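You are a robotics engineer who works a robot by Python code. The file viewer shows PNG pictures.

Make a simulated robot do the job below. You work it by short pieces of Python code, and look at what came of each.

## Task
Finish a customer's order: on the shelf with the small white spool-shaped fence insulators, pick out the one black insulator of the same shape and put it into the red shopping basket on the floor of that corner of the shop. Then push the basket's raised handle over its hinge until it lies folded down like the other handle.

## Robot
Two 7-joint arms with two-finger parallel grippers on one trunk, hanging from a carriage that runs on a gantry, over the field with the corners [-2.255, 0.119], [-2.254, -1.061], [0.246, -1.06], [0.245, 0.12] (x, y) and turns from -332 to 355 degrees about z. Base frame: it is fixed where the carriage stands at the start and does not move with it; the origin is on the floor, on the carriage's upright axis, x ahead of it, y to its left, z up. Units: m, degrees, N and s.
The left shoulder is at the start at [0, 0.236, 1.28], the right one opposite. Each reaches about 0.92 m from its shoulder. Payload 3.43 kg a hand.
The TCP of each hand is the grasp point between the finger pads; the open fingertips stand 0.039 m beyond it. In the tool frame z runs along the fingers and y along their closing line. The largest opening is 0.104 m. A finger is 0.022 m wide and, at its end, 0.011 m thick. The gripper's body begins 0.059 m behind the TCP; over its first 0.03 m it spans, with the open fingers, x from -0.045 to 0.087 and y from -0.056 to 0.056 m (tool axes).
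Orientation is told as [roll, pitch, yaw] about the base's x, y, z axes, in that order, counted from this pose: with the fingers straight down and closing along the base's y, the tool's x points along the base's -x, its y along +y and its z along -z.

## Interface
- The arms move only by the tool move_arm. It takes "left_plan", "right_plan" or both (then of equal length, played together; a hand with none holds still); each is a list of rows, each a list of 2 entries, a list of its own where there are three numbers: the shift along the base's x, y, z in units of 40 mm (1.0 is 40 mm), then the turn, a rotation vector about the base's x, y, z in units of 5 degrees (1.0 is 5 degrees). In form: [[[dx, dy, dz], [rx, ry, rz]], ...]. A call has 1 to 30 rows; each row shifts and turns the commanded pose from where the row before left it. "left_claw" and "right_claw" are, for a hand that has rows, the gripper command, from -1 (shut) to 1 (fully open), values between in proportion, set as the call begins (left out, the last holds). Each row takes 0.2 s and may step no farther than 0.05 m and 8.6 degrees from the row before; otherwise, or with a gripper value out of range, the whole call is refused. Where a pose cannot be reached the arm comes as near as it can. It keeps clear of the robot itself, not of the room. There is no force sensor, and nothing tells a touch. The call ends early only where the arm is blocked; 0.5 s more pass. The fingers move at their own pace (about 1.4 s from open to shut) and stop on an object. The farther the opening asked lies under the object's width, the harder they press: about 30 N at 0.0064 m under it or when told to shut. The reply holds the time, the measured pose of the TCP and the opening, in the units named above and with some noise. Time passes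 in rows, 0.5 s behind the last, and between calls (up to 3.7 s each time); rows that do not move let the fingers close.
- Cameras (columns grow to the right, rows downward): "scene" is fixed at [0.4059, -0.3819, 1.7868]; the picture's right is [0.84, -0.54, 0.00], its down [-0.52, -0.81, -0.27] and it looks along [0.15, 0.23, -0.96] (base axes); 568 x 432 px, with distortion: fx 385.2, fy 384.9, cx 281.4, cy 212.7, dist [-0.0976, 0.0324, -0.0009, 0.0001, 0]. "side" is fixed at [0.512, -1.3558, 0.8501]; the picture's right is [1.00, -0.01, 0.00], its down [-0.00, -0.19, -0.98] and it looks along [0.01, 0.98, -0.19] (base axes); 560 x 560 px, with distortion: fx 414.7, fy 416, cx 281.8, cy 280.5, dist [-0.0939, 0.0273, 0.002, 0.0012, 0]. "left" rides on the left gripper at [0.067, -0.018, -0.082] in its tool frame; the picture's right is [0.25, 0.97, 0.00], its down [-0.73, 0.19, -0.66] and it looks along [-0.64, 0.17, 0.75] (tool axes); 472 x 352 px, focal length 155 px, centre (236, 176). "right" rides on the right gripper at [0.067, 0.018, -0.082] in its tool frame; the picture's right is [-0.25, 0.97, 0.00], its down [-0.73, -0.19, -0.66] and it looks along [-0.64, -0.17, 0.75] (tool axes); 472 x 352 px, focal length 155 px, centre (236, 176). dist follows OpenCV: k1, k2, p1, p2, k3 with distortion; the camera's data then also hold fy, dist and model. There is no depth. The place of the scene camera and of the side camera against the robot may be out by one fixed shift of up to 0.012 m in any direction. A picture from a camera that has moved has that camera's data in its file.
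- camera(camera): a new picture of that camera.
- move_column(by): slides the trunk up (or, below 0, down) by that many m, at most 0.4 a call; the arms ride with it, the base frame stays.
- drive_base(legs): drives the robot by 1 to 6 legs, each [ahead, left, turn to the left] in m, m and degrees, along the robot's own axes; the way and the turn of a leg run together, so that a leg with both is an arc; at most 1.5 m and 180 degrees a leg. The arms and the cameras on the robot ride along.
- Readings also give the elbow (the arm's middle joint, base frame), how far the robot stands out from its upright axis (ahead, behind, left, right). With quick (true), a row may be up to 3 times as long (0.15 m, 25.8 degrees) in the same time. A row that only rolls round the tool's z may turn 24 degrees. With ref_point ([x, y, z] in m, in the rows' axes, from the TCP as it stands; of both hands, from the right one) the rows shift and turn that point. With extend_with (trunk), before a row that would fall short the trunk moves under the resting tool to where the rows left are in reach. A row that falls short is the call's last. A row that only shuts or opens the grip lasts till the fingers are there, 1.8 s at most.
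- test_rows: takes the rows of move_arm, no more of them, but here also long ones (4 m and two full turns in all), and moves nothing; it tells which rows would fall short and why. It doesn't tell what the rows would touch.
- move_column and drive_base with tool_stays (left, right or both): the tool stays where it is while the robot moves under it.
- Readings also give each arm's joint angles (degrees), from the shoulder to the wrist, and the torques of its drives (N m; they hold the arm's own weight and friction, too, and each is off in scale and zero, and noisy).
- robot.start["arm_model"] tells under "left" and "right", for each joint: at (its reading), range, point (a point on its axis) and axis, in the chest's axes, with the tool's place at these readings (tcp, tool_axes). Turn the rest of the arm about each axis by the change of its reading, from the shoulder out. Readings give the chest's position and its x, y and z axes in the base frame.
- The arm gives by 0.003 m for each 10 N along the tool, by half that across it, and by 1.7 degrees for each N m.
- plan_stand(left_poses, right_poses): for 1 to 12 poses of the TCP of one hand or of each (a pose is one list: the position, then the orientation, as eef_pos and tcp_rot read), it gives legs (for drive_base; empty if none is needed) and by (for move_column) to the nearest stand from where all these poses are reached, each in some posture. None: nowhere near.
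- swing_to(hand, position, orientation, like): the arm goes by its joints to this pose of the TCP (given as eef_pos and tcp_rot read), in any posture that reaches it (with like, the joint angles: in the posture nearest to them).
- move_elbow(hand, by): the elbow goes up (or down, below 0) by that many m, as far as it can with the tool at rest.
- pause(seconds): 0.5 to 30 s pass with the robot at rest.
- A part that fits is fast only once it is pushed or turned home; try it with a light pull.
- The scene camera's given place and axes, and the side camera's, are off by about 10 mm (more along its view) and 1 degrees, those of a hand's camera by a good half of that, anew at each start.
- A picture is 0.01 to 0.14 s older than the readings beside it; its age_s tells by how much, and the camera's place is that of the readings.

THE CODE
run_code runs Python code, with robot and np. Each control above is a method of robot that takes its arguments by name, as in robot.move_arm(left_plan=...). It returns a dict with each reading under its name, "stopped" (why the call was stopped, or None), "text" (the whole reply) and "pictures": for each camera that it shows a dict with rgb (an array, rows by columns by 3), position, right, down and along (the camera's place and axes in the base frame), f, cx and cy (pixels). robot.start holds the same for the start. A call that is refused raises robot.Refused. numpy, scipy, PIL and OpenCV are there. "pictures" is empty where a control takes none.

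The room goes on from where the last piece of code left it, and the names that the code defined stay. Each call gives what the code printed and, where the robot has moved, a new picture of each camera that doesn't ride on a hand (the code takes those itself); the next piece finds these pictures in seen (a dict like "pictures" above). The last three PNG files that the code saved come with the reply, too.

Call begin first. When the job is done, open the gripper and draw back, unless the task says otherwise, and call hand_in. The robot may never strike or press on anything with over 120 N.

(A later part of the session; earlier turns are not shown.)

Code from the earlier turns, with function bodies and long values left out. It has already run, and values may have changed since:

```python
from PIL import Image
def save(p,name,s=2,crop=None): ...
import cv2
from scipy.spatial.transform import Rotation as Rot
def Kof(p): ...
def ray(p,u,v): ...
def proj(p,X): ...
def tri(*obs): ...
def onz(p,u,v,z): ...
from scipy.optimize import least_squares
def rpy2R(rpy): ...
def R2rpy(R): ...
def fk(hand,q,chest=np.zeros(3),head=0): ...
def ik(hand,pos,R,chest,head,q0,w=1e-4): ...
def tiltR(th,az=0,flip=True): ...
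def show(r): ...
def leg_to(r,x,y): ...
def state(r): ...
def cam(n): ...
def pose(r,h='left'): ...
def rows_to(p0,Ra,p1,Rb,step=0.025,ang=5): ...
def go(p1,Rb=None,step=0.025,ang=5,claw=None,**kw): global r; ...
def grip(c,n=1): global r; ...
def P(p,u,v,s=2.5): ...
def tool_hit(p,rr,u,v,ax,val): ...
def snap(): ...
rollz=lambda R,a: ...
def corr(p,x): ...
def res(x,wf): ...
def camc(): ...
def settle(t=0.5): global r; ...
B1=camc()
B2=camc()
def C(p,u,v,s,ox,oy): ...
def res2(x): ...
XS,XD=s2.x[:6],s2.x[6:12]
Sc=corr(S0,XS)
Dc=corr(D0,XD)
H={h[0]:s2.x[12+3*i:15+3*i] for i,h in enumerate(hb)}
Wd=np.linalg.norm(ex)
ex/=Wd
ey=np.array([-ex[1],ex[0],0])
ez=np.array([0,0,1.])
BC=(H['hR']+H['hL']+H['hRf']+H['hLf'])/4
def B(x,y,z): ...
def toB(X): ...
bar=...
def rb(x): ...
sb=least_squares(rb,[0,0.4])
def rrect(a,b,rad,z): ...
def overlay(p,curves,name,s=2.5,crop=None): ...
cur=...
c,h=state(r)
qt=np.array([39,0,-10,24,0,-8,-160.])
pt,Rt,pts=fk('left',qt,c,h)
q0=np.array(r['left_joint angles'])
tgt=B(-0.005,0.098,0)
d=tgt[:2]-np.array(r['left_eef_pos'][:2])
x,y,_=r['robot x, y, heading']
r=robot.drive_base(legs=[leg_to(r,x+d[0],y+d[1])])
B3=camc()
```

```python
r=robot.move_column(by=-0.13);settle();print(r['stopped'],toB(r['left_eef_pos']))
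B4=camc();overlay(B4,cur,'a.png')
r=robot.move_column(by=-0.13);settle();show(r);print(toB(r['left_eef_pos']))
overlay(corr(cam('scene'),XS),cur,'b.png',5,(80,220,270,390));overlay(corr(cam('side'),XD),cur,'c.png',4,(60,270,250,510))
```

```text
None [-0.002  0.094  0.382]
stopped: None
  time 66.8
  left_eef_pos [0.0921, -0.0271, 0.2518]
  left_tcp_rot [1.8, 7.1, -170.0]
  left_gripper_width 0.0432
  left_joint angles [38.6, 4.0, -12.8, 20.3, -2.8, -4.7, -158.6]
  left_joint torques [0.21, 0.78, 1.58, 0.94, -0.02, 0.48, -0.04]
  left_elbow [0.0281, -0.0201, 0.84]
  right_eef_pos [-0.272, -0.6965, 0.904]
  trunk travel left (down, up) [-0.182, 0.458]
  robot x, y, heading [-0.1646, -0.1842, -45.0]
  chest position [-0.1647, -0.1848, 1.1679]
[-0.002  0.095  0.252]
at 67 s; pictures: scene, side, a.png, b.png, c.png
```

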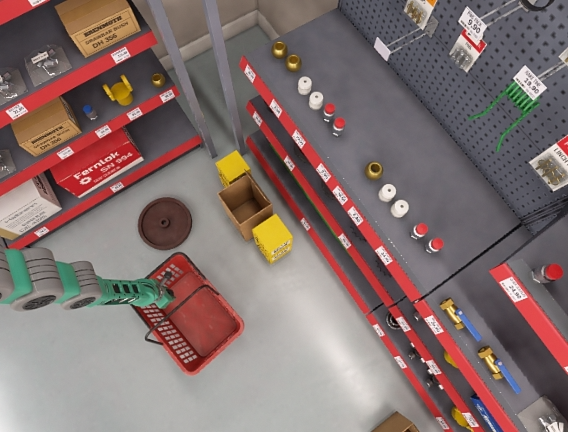

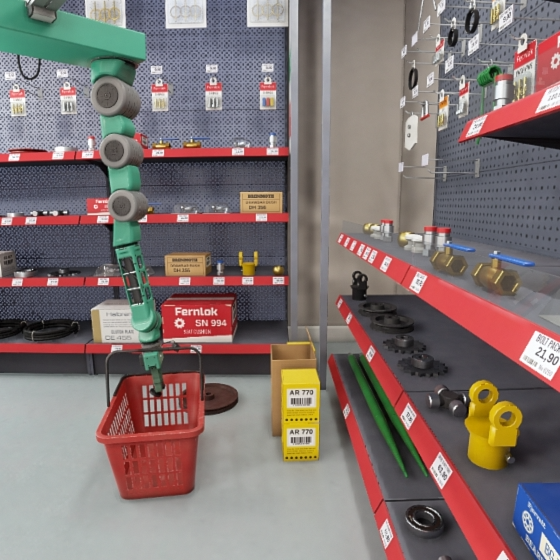

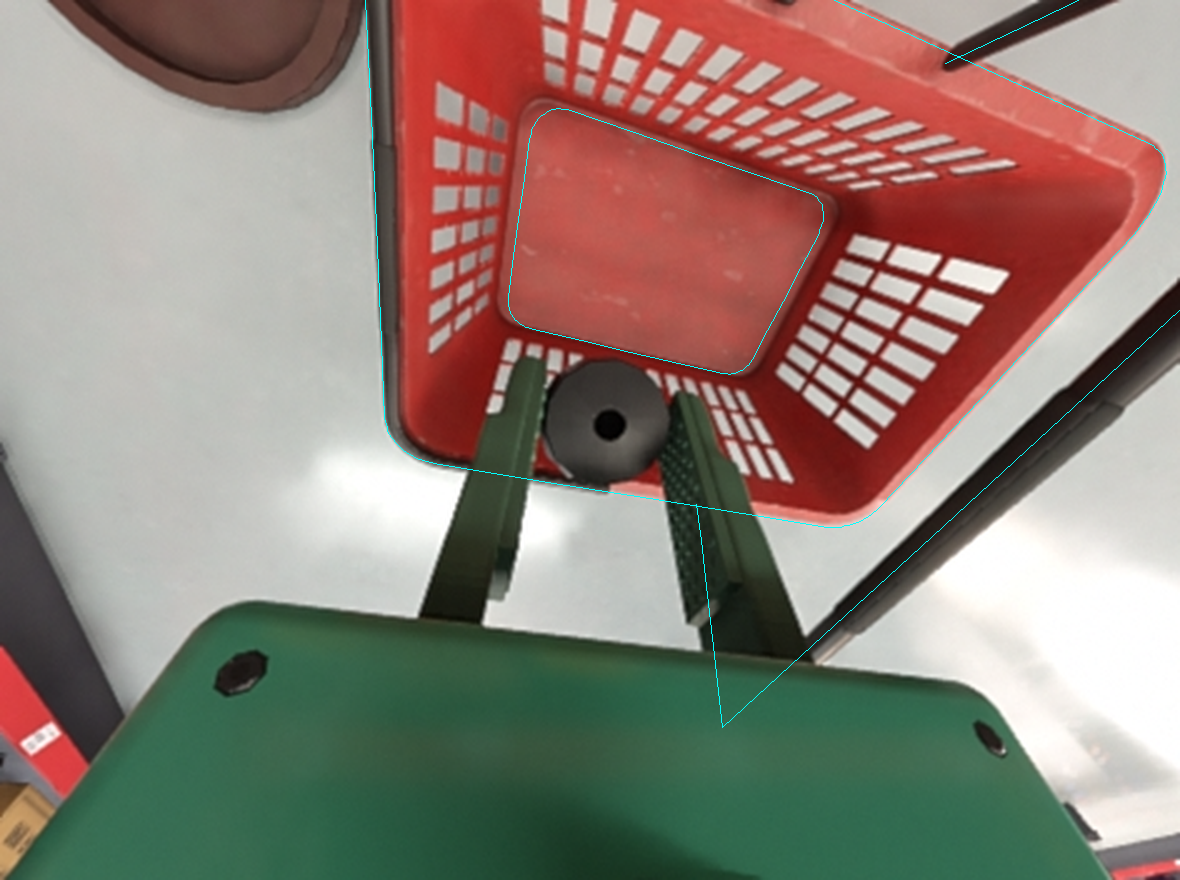

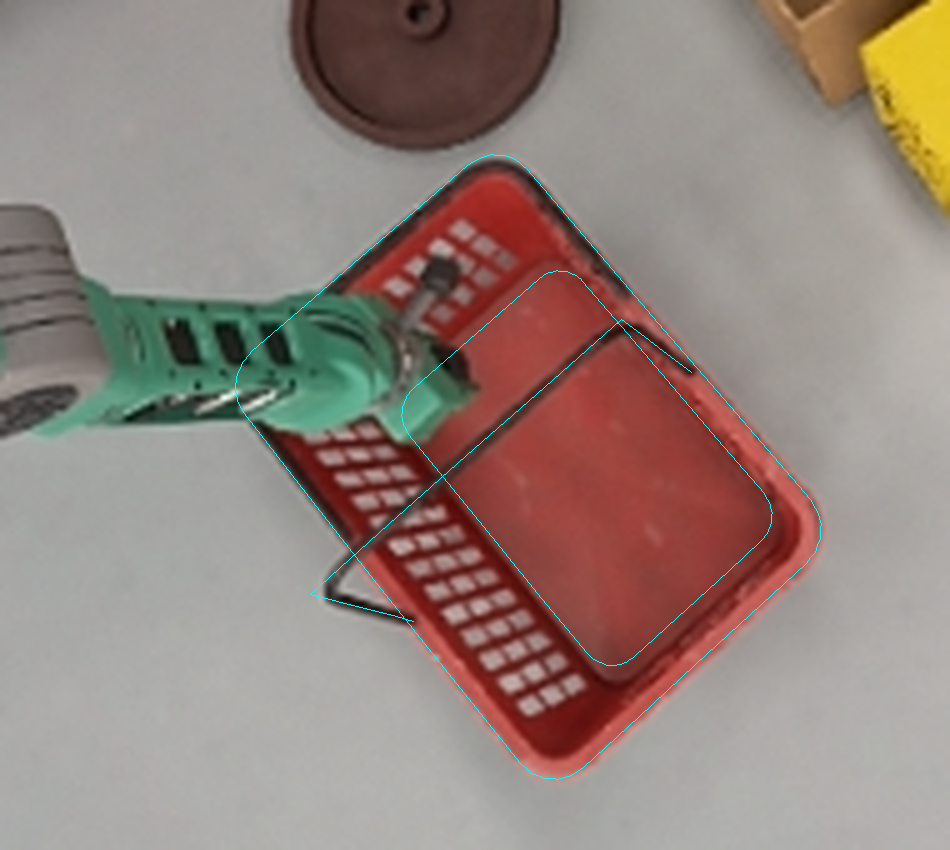

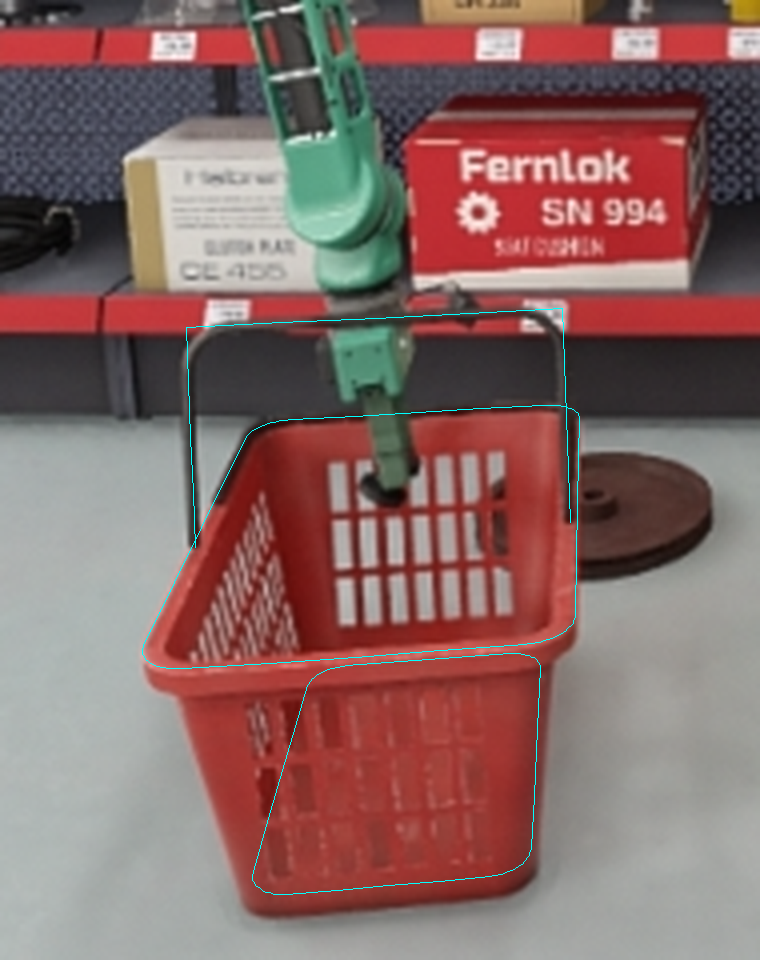

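```python
r=robot.move_column(by=-0.08);settle();print(r['stopped'],toB(r['left_eef_pos']))
B5=camc();save(B5,'a.png',2.5)
r=robot.move_column(by=-0.07);settle();show(r);print(toB(r['left_eef_pos']))
B6=camc();save(B6,'b.png',2.5)
overlay(corr(cam('side'),XD),cur,'c.png',4,(60,270,250,510))
```

```text
None [-0.003  0.097  0.173]
stopped: None
  time 70.7
  left_eef_pos [0.0912, -0.0273, 0.1021]
  left_tcp_rot [1.8, 7.0, -170.1]
  left_gripper_width 0.0432
  left_joint angles [38.4, 4.4, -12.9, 19.7, -2.9, -4.4, -158.4]
  left_joint torques [-0.76, 0.54, 1.83, 0.72, 0.02, 0.39, -0.03]
  left_elbow [0.0278, -0.0218, 0.6918]
  right_eef_pos [-0.2721, -0.6954, 0.7541]
  trunk travel left (down, up) [-0.032, 0.608]
  robot x, y, heading [-0.1646, -0.1842, -45.0]
  chest position [-0.1638, -0.1844, 1.0188]
[-0.003  0.095  0.102]
at 71 s; pictures: scene, side, a.png, b.png, c.png
```

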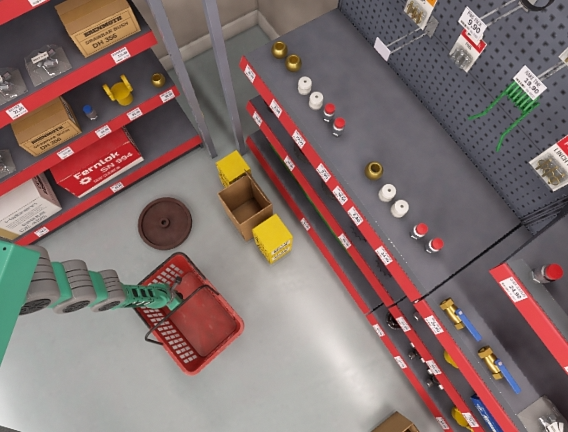

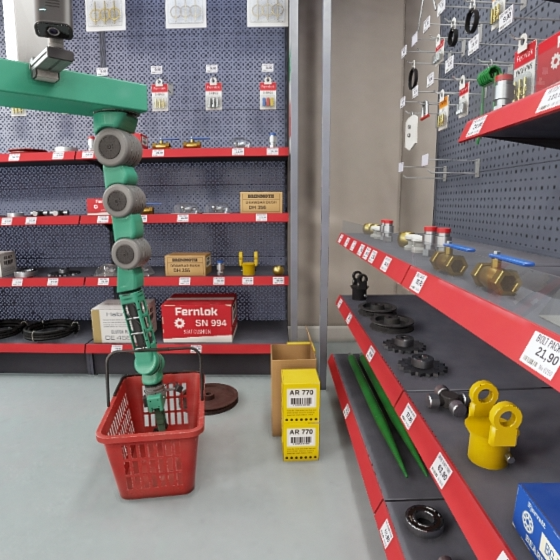

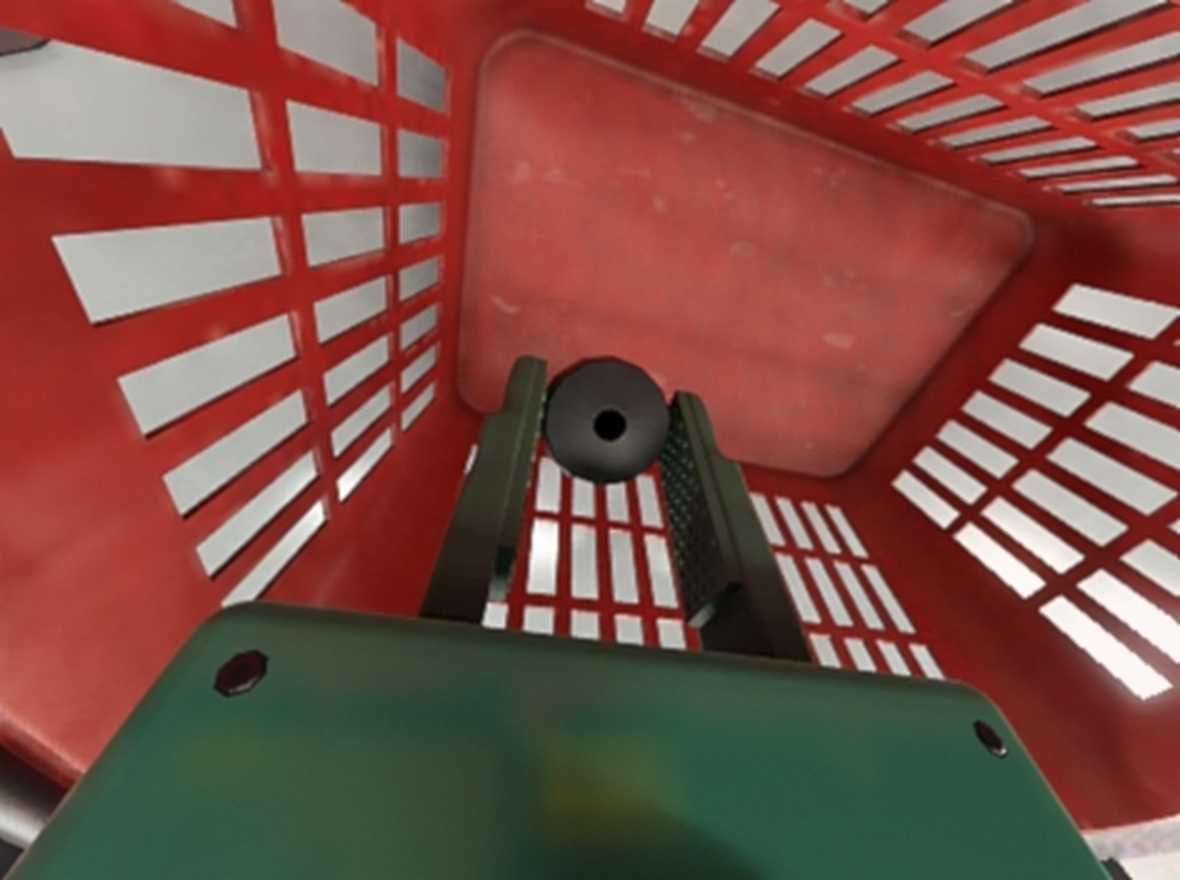

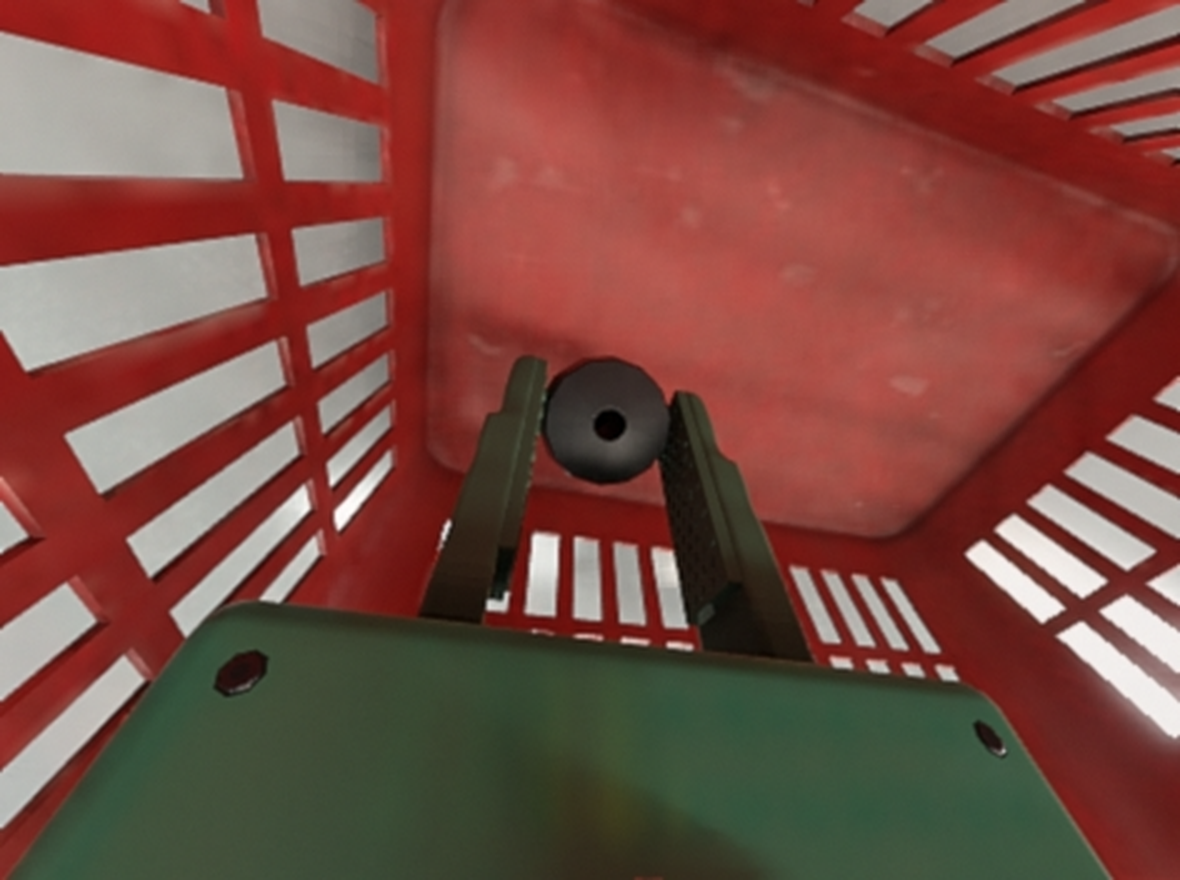

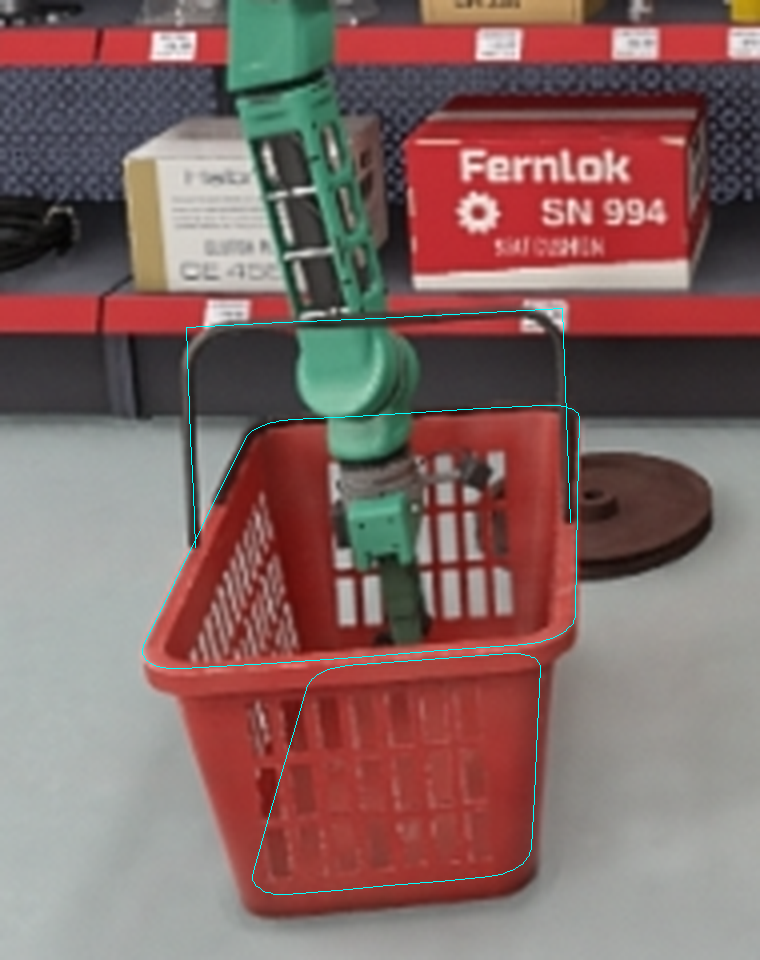

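```python
print(tri(P(B4,732,274),P(B5,839,340),P(B6,908,384)))
print(tri(P(B5,742,248),P(B6,796,272)),tri(P(B5,659,203),P(B6,689,216)),tri(P(B4,528,249),P(B5,503,304),P(B6,484,344)))
r=robot.move_column(by=-0.031);settle();show(r)
B7=camc();save(B7,'a.png',2.5)
```

```text
(array([ 0.138, -0.201,  0.009]), [0.0018, 0.0015, 0.0016])
(array([ 0.159, -0.109, -0.004]), [0.0006, 0.0006]) (array([ 0.159, -0.049, -0.009]), [0.0001, 0.0001]) (array([ 0.066,  0.02 , -0.003]), [0.0009, 0.0007, 0.0002])
stopped: None
  time 72.3
  left_eef_pos [0.0908, -0.0264, 0.0712]
  left_tcp_rot [1.8, 7.2, -170.0]
  left_gripper_width 0.0432
  left_joint angles [38.6, 4.3, -12.9, 19.8, -3.1, -4.5, -158.4]
  left_joint torques [0.25, 1.14, 1.35, 0.73, -0.05, 0.47, 0.01]
  left_elbow [0.0293, -0.0182, 0.6605]
  right_eef_pos [-0.2731, -0.6966, 0.7228]
  trunk travel left (down, up) [-0.001, 0.639]
  robot x, y, heading [-0.1646, -0.1842, -45.0]
  chest position [-0.1635, -0.185, 0.9879]
at 72 s; pictures: scene, side, a.png
```

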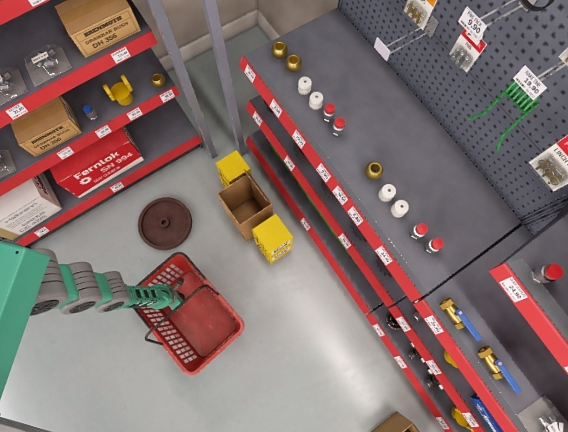

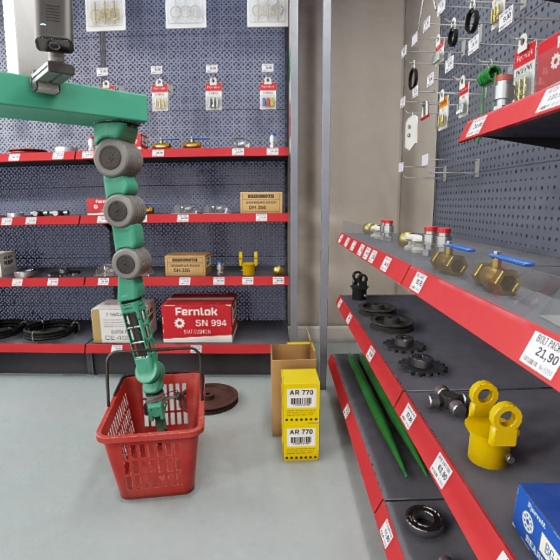

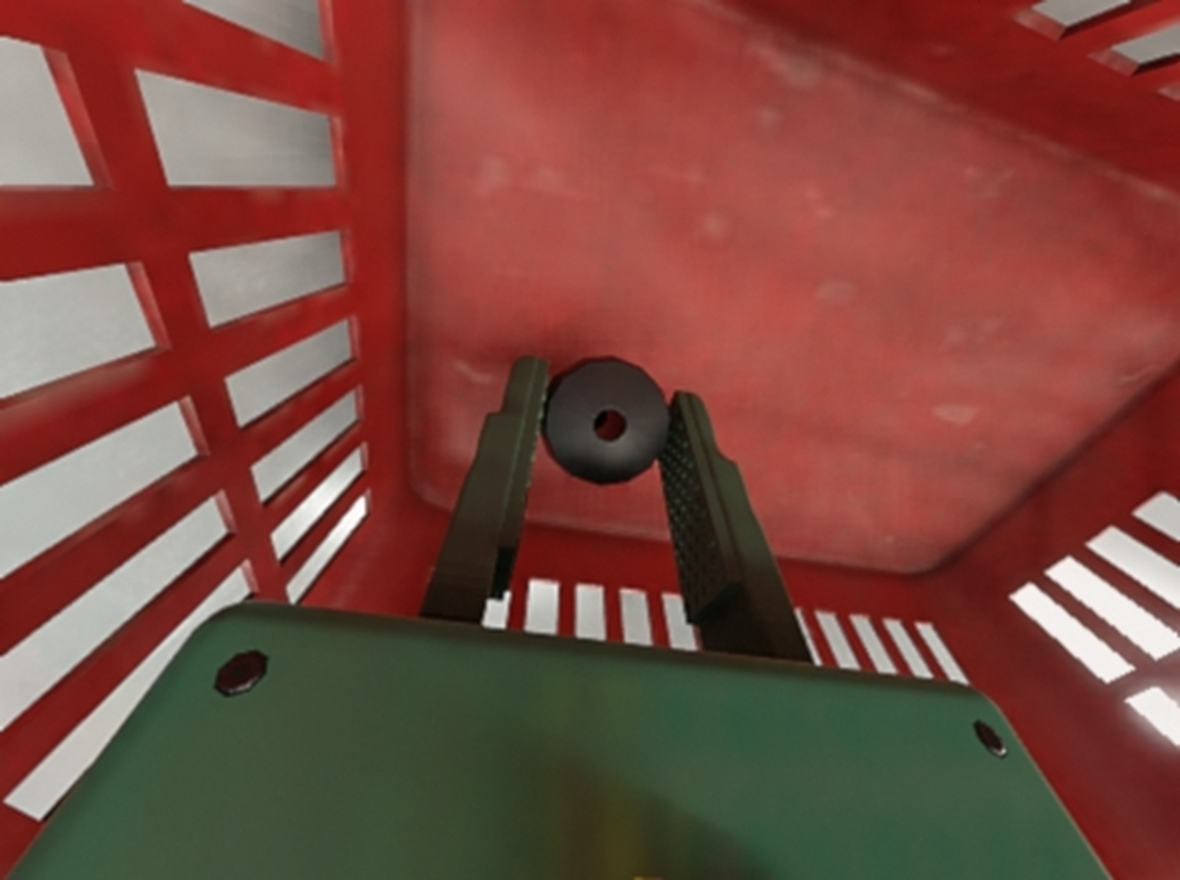

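```python
grip(0.2);settle(1.5);show(r)
B8=camc();save(B8,'a.png',2.5)
```

```text
stopped: None
  time 75.3
  left_eef_pos [0.0913, -0.0257, 0.0707]
  left_tcp_rot [1.8, 7.2, -170.0]
  left_gripper_width 0.0626
  left_joint angles [38.8, 4.2, -12.9, 19.8, -3.0, -4.4, -158.8]
  left_joint torques [-0.09, 1.07, 1.6, 0.56, 0.03, 0.49, -0.04]
  left_elbow [0.0293, -0.0182, 0.6605]
  right_eef_pos [-0.2731, -0.6965, 0.7227]
  trunk travel left (down, up) [-0.001, 0.639]
  robot x, y, heading [-0.1646, -0.1842, -45.0]
  chest position [-0.1635, -0.1849, 0.9879]
at 75 s; pictures: scene, side, a.png
```

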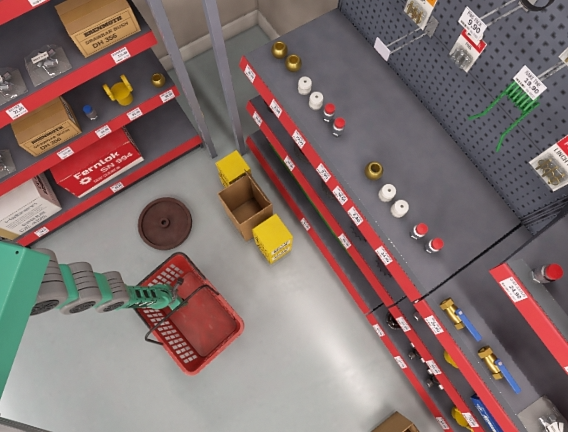

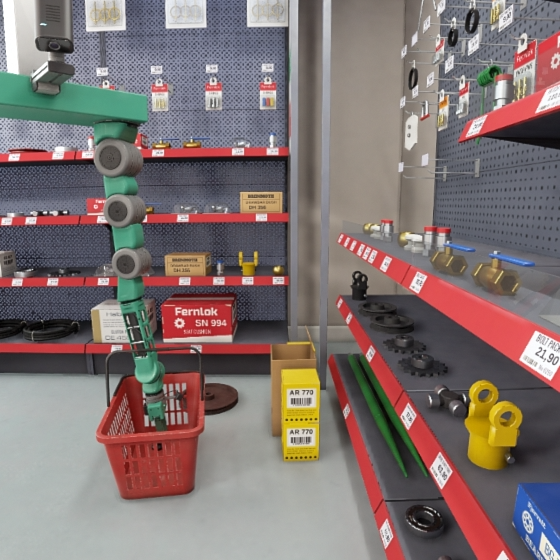

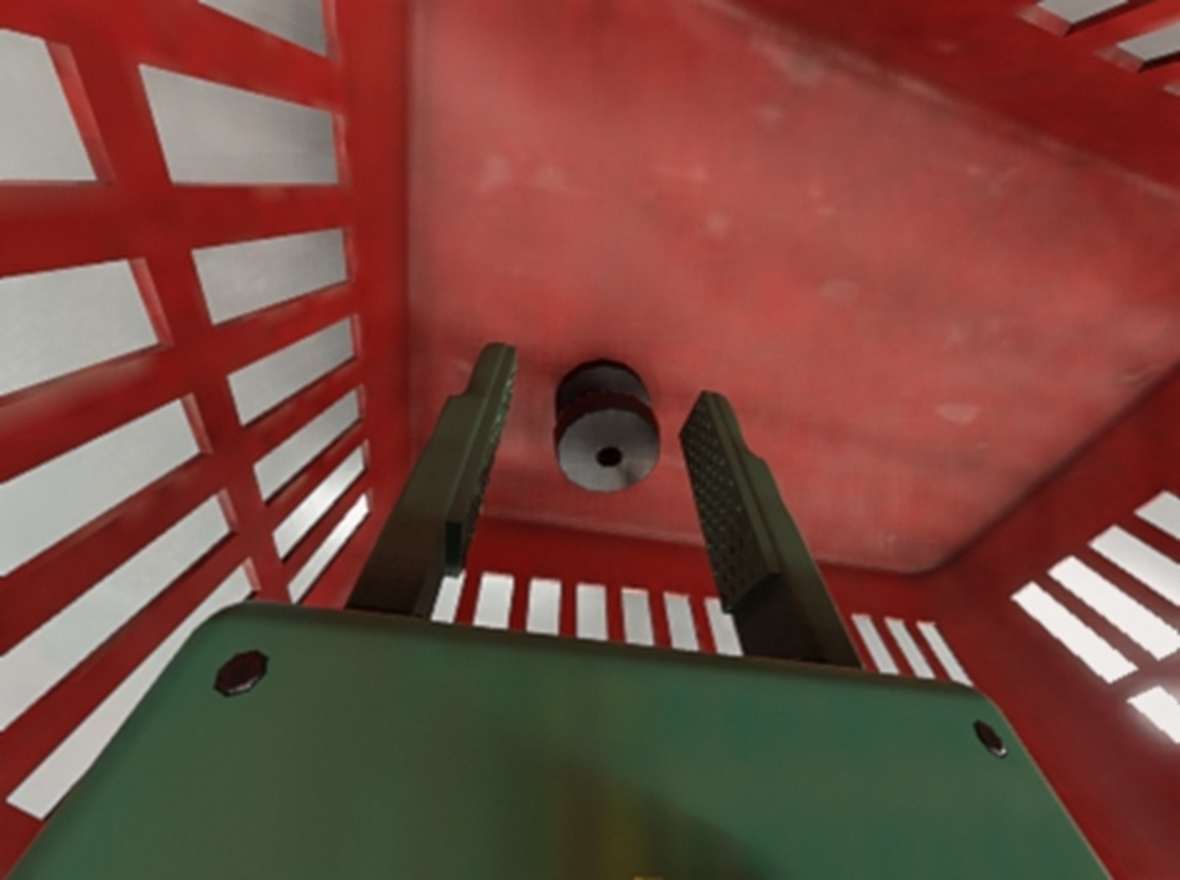

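```python
r=robot.move_column(by=0.15);print(r['stopped'])
r=robot.move_column(by=0.28);settle();show(r)
B9=camc();overlay(B9,cur,'a.png')
AZ=np.degrees(np.arctan2(ex[1],ex[0]));Rv=tiltR(0,AZ)
sh=B(-0.25,0.04,0);cxy=sh[:2]-np.array([0.1668,0.1668]);print(cxy)
cc=np.r_[cxy,1.03];q=np.array([45,-30,30,70,10,-80,-150.])
for y,z in ((0.03,0.52),(0.03,0.41),(-0.1,0.39),(-0.16,0.35),(-0.21,0.26)):
    q,e=ik('left',B(0,y,z),Rv,cc,-45,q);print(y,z,q,round(e,4),toB(fk('left',q,cc,-45)[2][3]))
```

```text
None
stopped: None
  time 81.9
  left_eef_pos [0.091, -0.0268, 0.5021]
  left_tcp_rot [1.7, 7.3, -169.9]
  left_gripper_width 0.0626
  left_joint angles [38.7, -5.3, 5.9, 10.7, -2.9, -4.5, -158.6]
  left_joint torques [-0.1, 0.38, 2.81, 0.06, 0.14, 0.45, -0.09]
  left_elbow [0.0218, -0.0217, 1.0887]
  right_eef_pos [-0.2718, -0.6957, 1.1523]
  trunk travel left (down, up) [-0.427, 0.213]
  robot x, y, heading [-0.1646, -0.1842, -45.0]
  chest position [-0.1629, -0.1843, 1.4138]
[-0.31  -0.289]
0.03 0.52 [  52.321  -56.476   46.416   99.607   34.963 -108.855 -142.728] 0.0 [-0.376  0.045  0.775]
0.03 0.41 [  52.322  -46.032   36.514   85.497   26.813  -90.611 -150.877] 0.0 [-0.356  0.044  0.752]
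-0.1 0.39 [  25.364  -37.915   36.099   76.575   26.186  -89.033 -124.551] 0.0 [-0.308  0.073  0.74 ]
-0.16 0.35 [  15.953  -26.651   31.538   65.268   23.928  -83.164 -117.395] 0.0 [-0.267  0.053  0.728]
-0.21 0.26 [   9.613   -2.873   15.988   42.213   17.622  -64.849 -117.361] 0.0 [-0.204 -0.006  0.72 ]
at 82 s; pictures: scene, side, a.png
```

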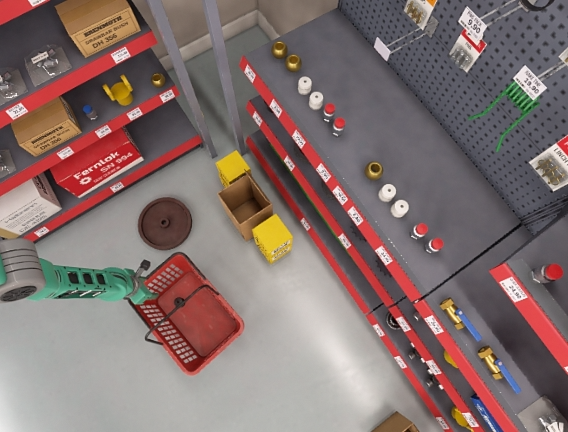

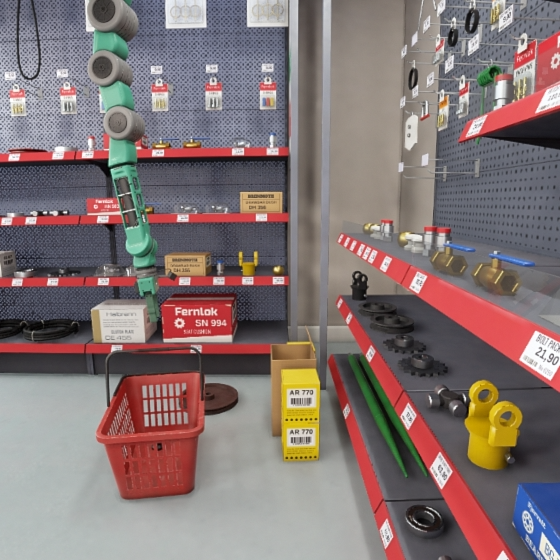

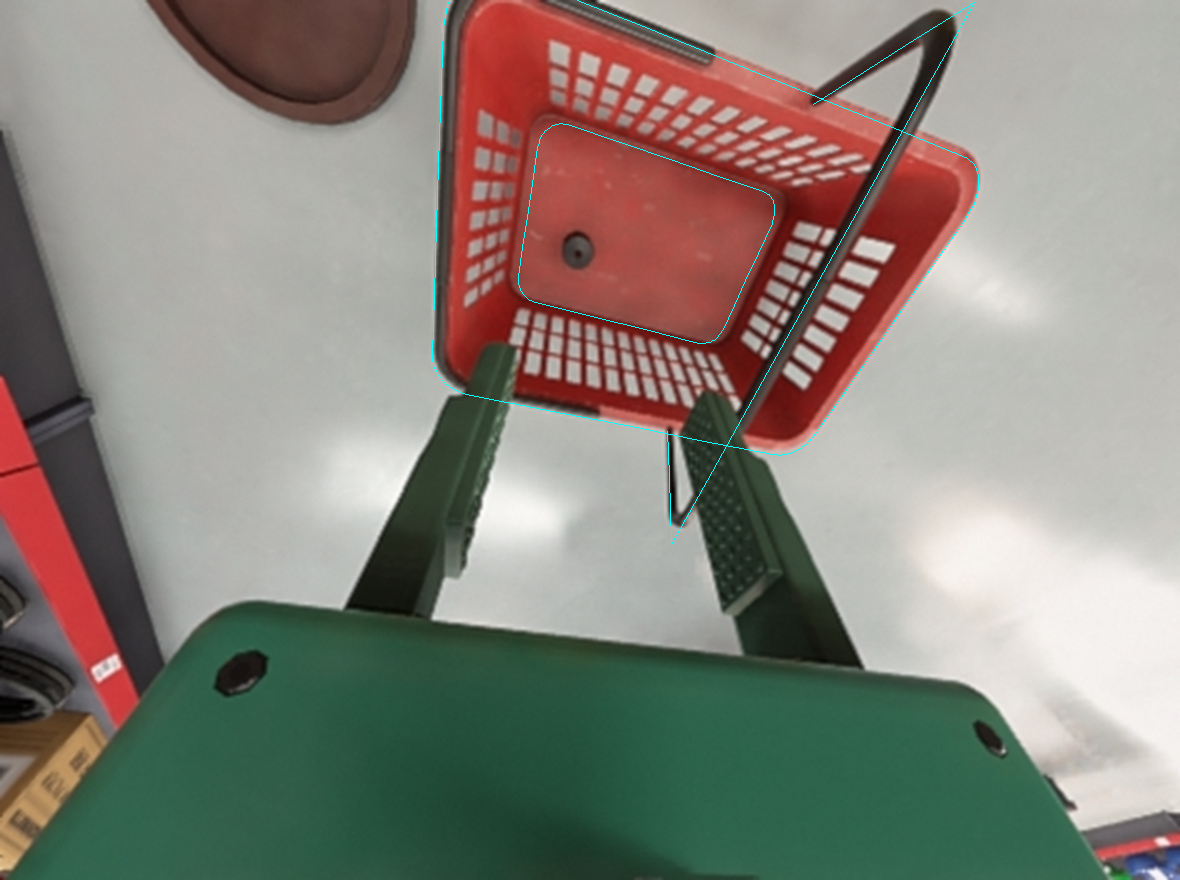

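```python
c,h=state(r)
pt=B(0,0.04,0.50)+(c-cc);q,e=ik('left',pt,Rv,c,h,np.array([52,-55,45,97,33,-105,-144.]));print(pt,q,e)
r=robot.swing_to(hand='left',position=pt.tolist(),orientation=R2rpy(Rv).tolist(),like=q.tolist())
grip(-1)
r=robot.drive_base(legs=[leg_to(r,*cxy)]);print(r['stopped'])
r=robot.move_column(by=-0.2);print(r['stopped'])
settle();show(r);print(toB(r['left_eef_pos']))
save(cam('right'),'a.png',2)
```

```text
[0.25  0.024 0.884] [  54.505  -55.      44.855   97.166   33.252 -105.334 -146.683] 3.4998433411467433e-06
None
None
stopped: None
  time 91.6
  left_eef_pos [0.1031, -0.0808, 0.6839]
  left_tcp_rot [0.2, -0.1, -170.3]
  left_gripper_width 0.0
  left_joint angles [54.7, -56.6, 47.9, 95.3, 33.3, -105.0, -147.1]
  left_joint torques [0.28, 0.59, 10.31, 8.66, 0.04, 0.34, -0.03]
  left_elbow [-0.2651, -0.1459, 0.9597]
  right_eef_pos [-0.4167, -0.8043, 0.9527]
  trunk travel left (down, up) [-0.224, 0.416]
  robot x, y, heading [-0.3103, -0.2908, -44.7]
  chest position [-0.3102, -0.2921, 1.2127]
[-0.     0.04   0.684]
at 92 s; pictures: scene, side, a.png
```

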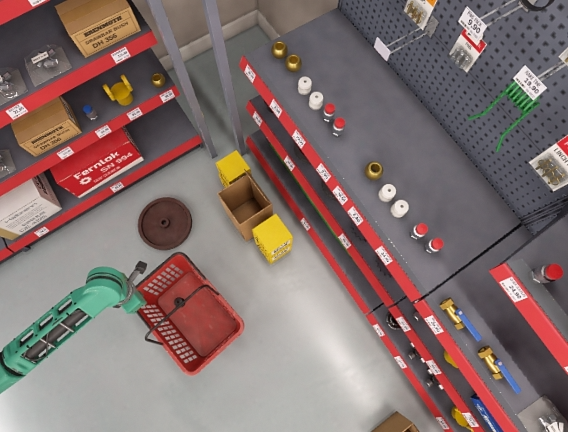

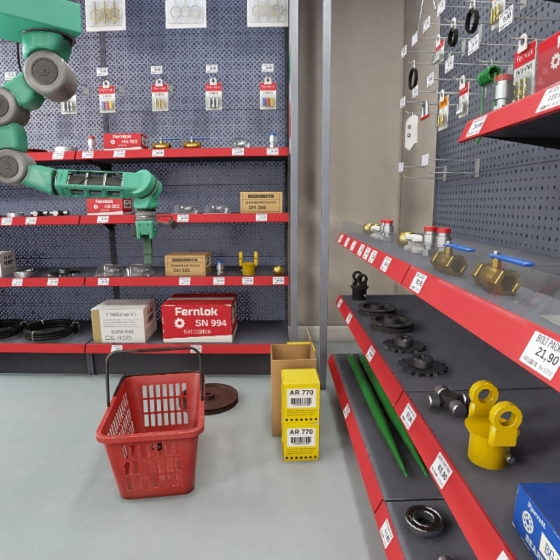

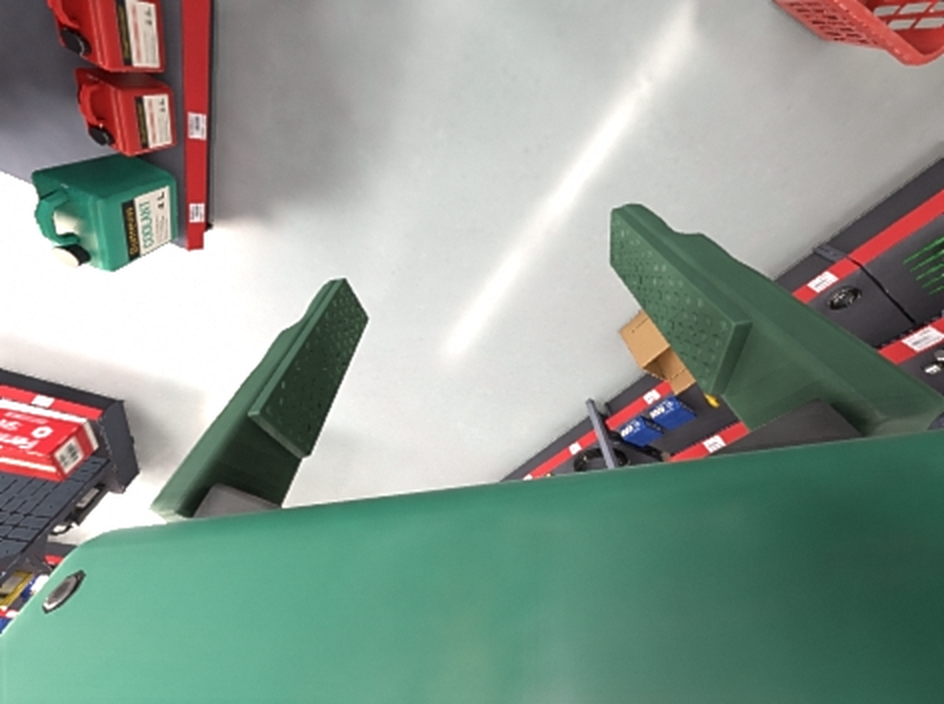

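```python
Rr=cam('right')
for uv in ((213,228),(213,100),(213,5)): print(onz(*P(Rr,*uv,2),0))
for uv in ((203,248),(208,5)): print(onz(*P(Rr,*uv,2),0.13))
print(r['right_elbow'],r['stands out'])
```

```text
[-0.998 -1.486  0.   ]
[-1.01  -1.116  0.   ]
[-1.016 -0.927  0.   ]
[-0.953 -1.475  0.13 ]
[-0.954 -0.909  0.13 ]
[-0.4759, -0.4601, 1.0218] [0.345, 0.198, 0.532, 0.504]
at 92 s; pictures: none, as the robot has not moved
```

```python
r=robot.move_column(by=-0.19);settle()
go(B(0,0.03,0.405),Rv,step=0.012);settle();show(r);print(toB(r['left_eef_pos']))
HY,HZ,HL=-0.0415,0.232,0.170
def hcurve(phi):
    a=np.radians(phi);y,z=HY-HL*np.sin(a),HZ+HL*np.cos(a);y2,z2=HY-(HL-.03)*np.sin(a),HZ+(HL-.03)*np.cos(a)
    return [B(-Wd/2,HY,HZ),B(-Wd/2,y2,z2),B(-Wd/2+.03,y,z),B(Wd/2-.03,y,z),B(Wd/2,y2,z2),B(Wd/2,HY,HZ)]
def look(phi):
    cu=[cur[0],hcurve(phi)]
    p=camc();overlay(p,cu,'a.png')
    overlay(corr(cam('scene'),XS),cu,'b.png',5,(100,230,270,390));overlay(corr(cam('side'),XD),cu,'c.png',5,(80,310,240,510))
    return p
H0=look(-12)
```

```text
stopped: None
  time 97.7
  left_eef_pos [0.105, -0.0906, 0.4061]
  left_tcp_rot [0.2, -0.1, -170.3]
  left_gripper_width 0.0
  left_joint angles [52.4, -46.7, 38.3, 85.0, 27.4, -91.5, -150.8]
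  left_joint torques [-0.2, 0.69, 9.75, 9.06, 0.01, 0.3, -0.03]
  left_elbow [-0.2482, -0.1371, 0.7434]
  right_eef_pos [-0.4159, -0.8031, 0.7627]
  trunk travel left (down, up) [-0.034, 0.606]
  robot x, y, heading [-0.3103, -0.2908, -44.7]
  chest position [-0.3101, -0.292, 1.0195]
[-0.     0.03   0.406]
at 98 s; pictures: scene, side, a.png, b.png, c.png
```

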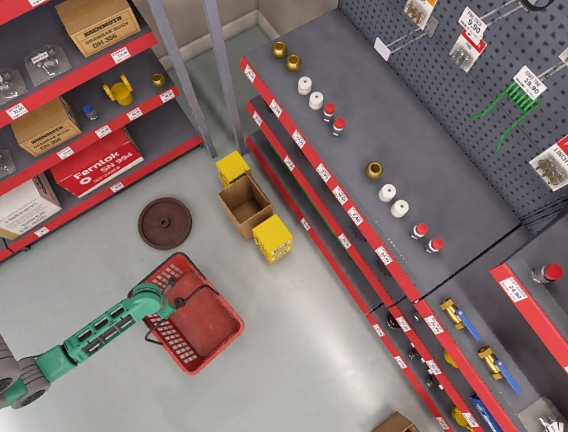

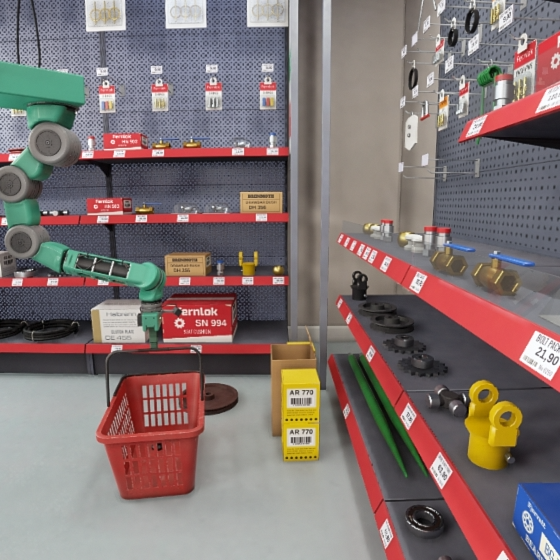

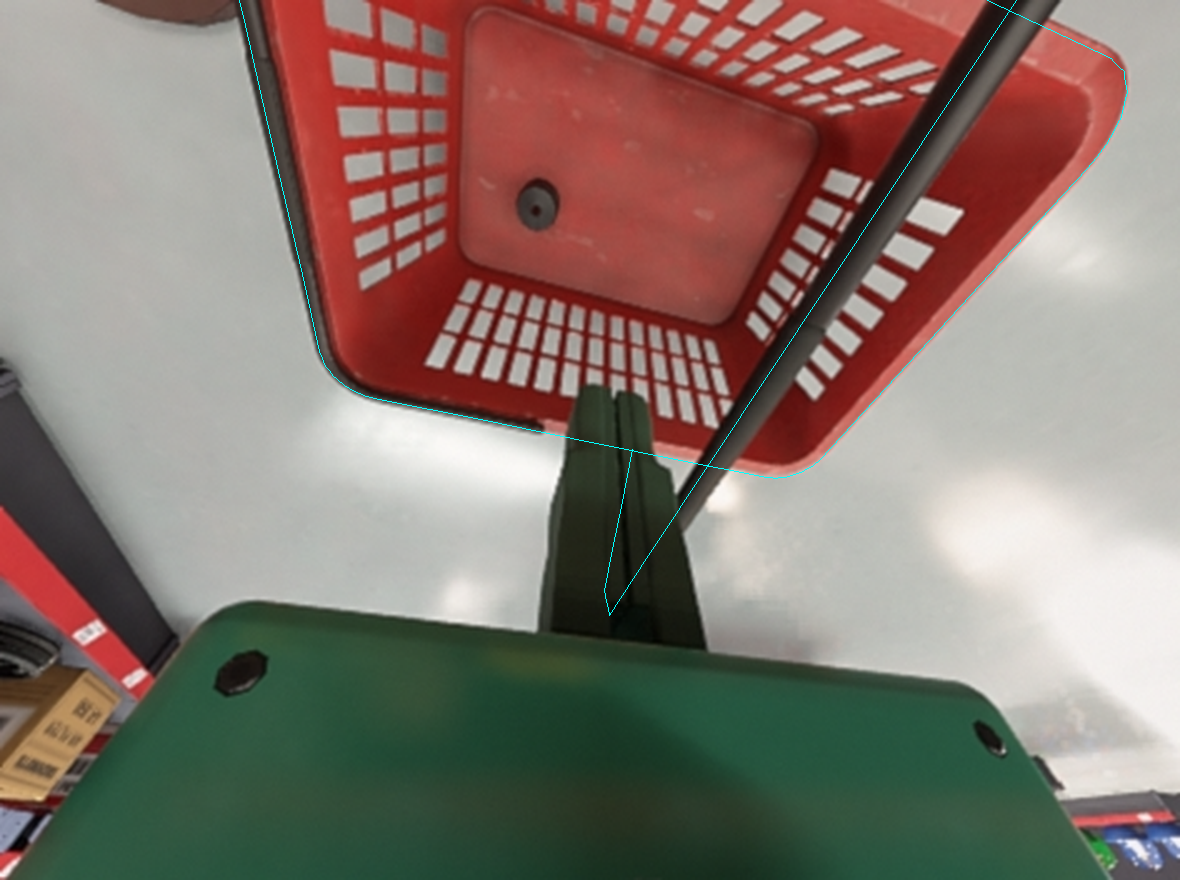

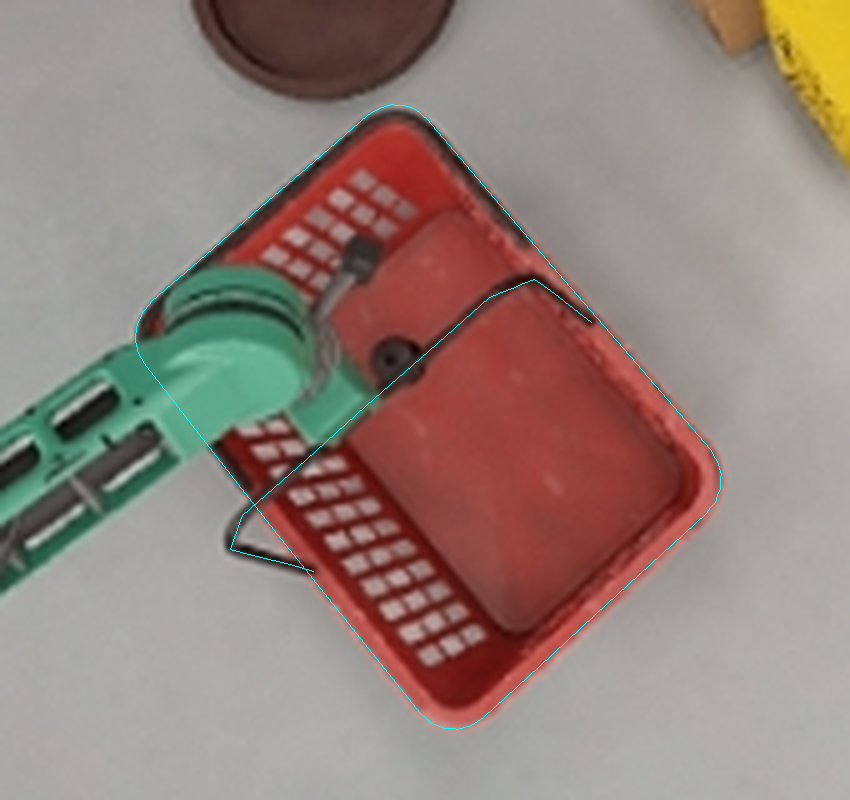

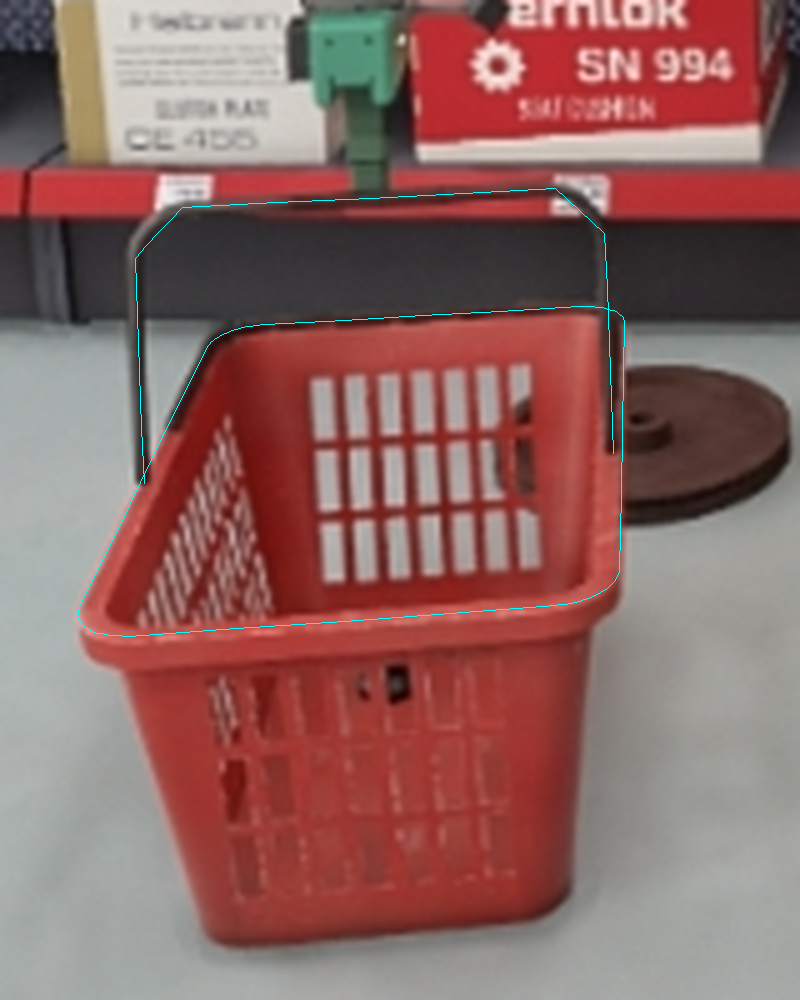

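```python
def arc(phi,dy,dz):
    a=np.radians(phi);return B(0,HY-HL*np.sin(a)+dy,HZ+HL*np.cos(a)+dz)
def path(pts,Rb=None):
    global r
    p0,Ra=pose(r);rows=[]
    rv=np.zeros(3) if Rb is None else Rot.from_matrix(Rb@Ra.T).as_rotvec(degrees=True)
    for p in pts:
        rows.append([((p-p0)/0.04).tolist(),(rv/len(pts)/5).tolist()]);p0=p
    for i in range(0,len(rows),30):
        r=robot.move_arm(left_plan=rows[i:i+30])
        if r['stopped']:print('STOP',r['stopped']);break
    settle()
path([arc(p,0.018,0.005) for p in np.arange(-16.5,15.1,1.5)])
show(r);print(toB(r['left_eef_pos']))
H1=look(15)
```

```text
stopped: None
  time 103.0
  left_eef_pos [0.1206, -0.1853, 0.4006]
  left_tcp_rot [0.2, -0.1, -170.3]
  left_gripper_width 0.0
  left_joint angles [31.8, -43.2, 39.1, 80.6, 27.3, -91.3, -130.3]
  left_joint torques [0.05, 2.16, 9.98, 8.75, 0.02, 0.35, -0.02]
  left_elbow [-0.2284, -0.1053, 0.7398]
  right_eef_pos [-0.4159, -0.8031, 0.7627]
  trunk travel left (down, up) [-0.034, 0.606]
  robot x, y, heading [-0.3103, -0.2908, -44.7]
  chest position [-0.3102, -0.292, 1.0195]
[-0.    -0.066  0.401]
at 103 s; pictures: scene, side, a.png, b.png, c.png
```

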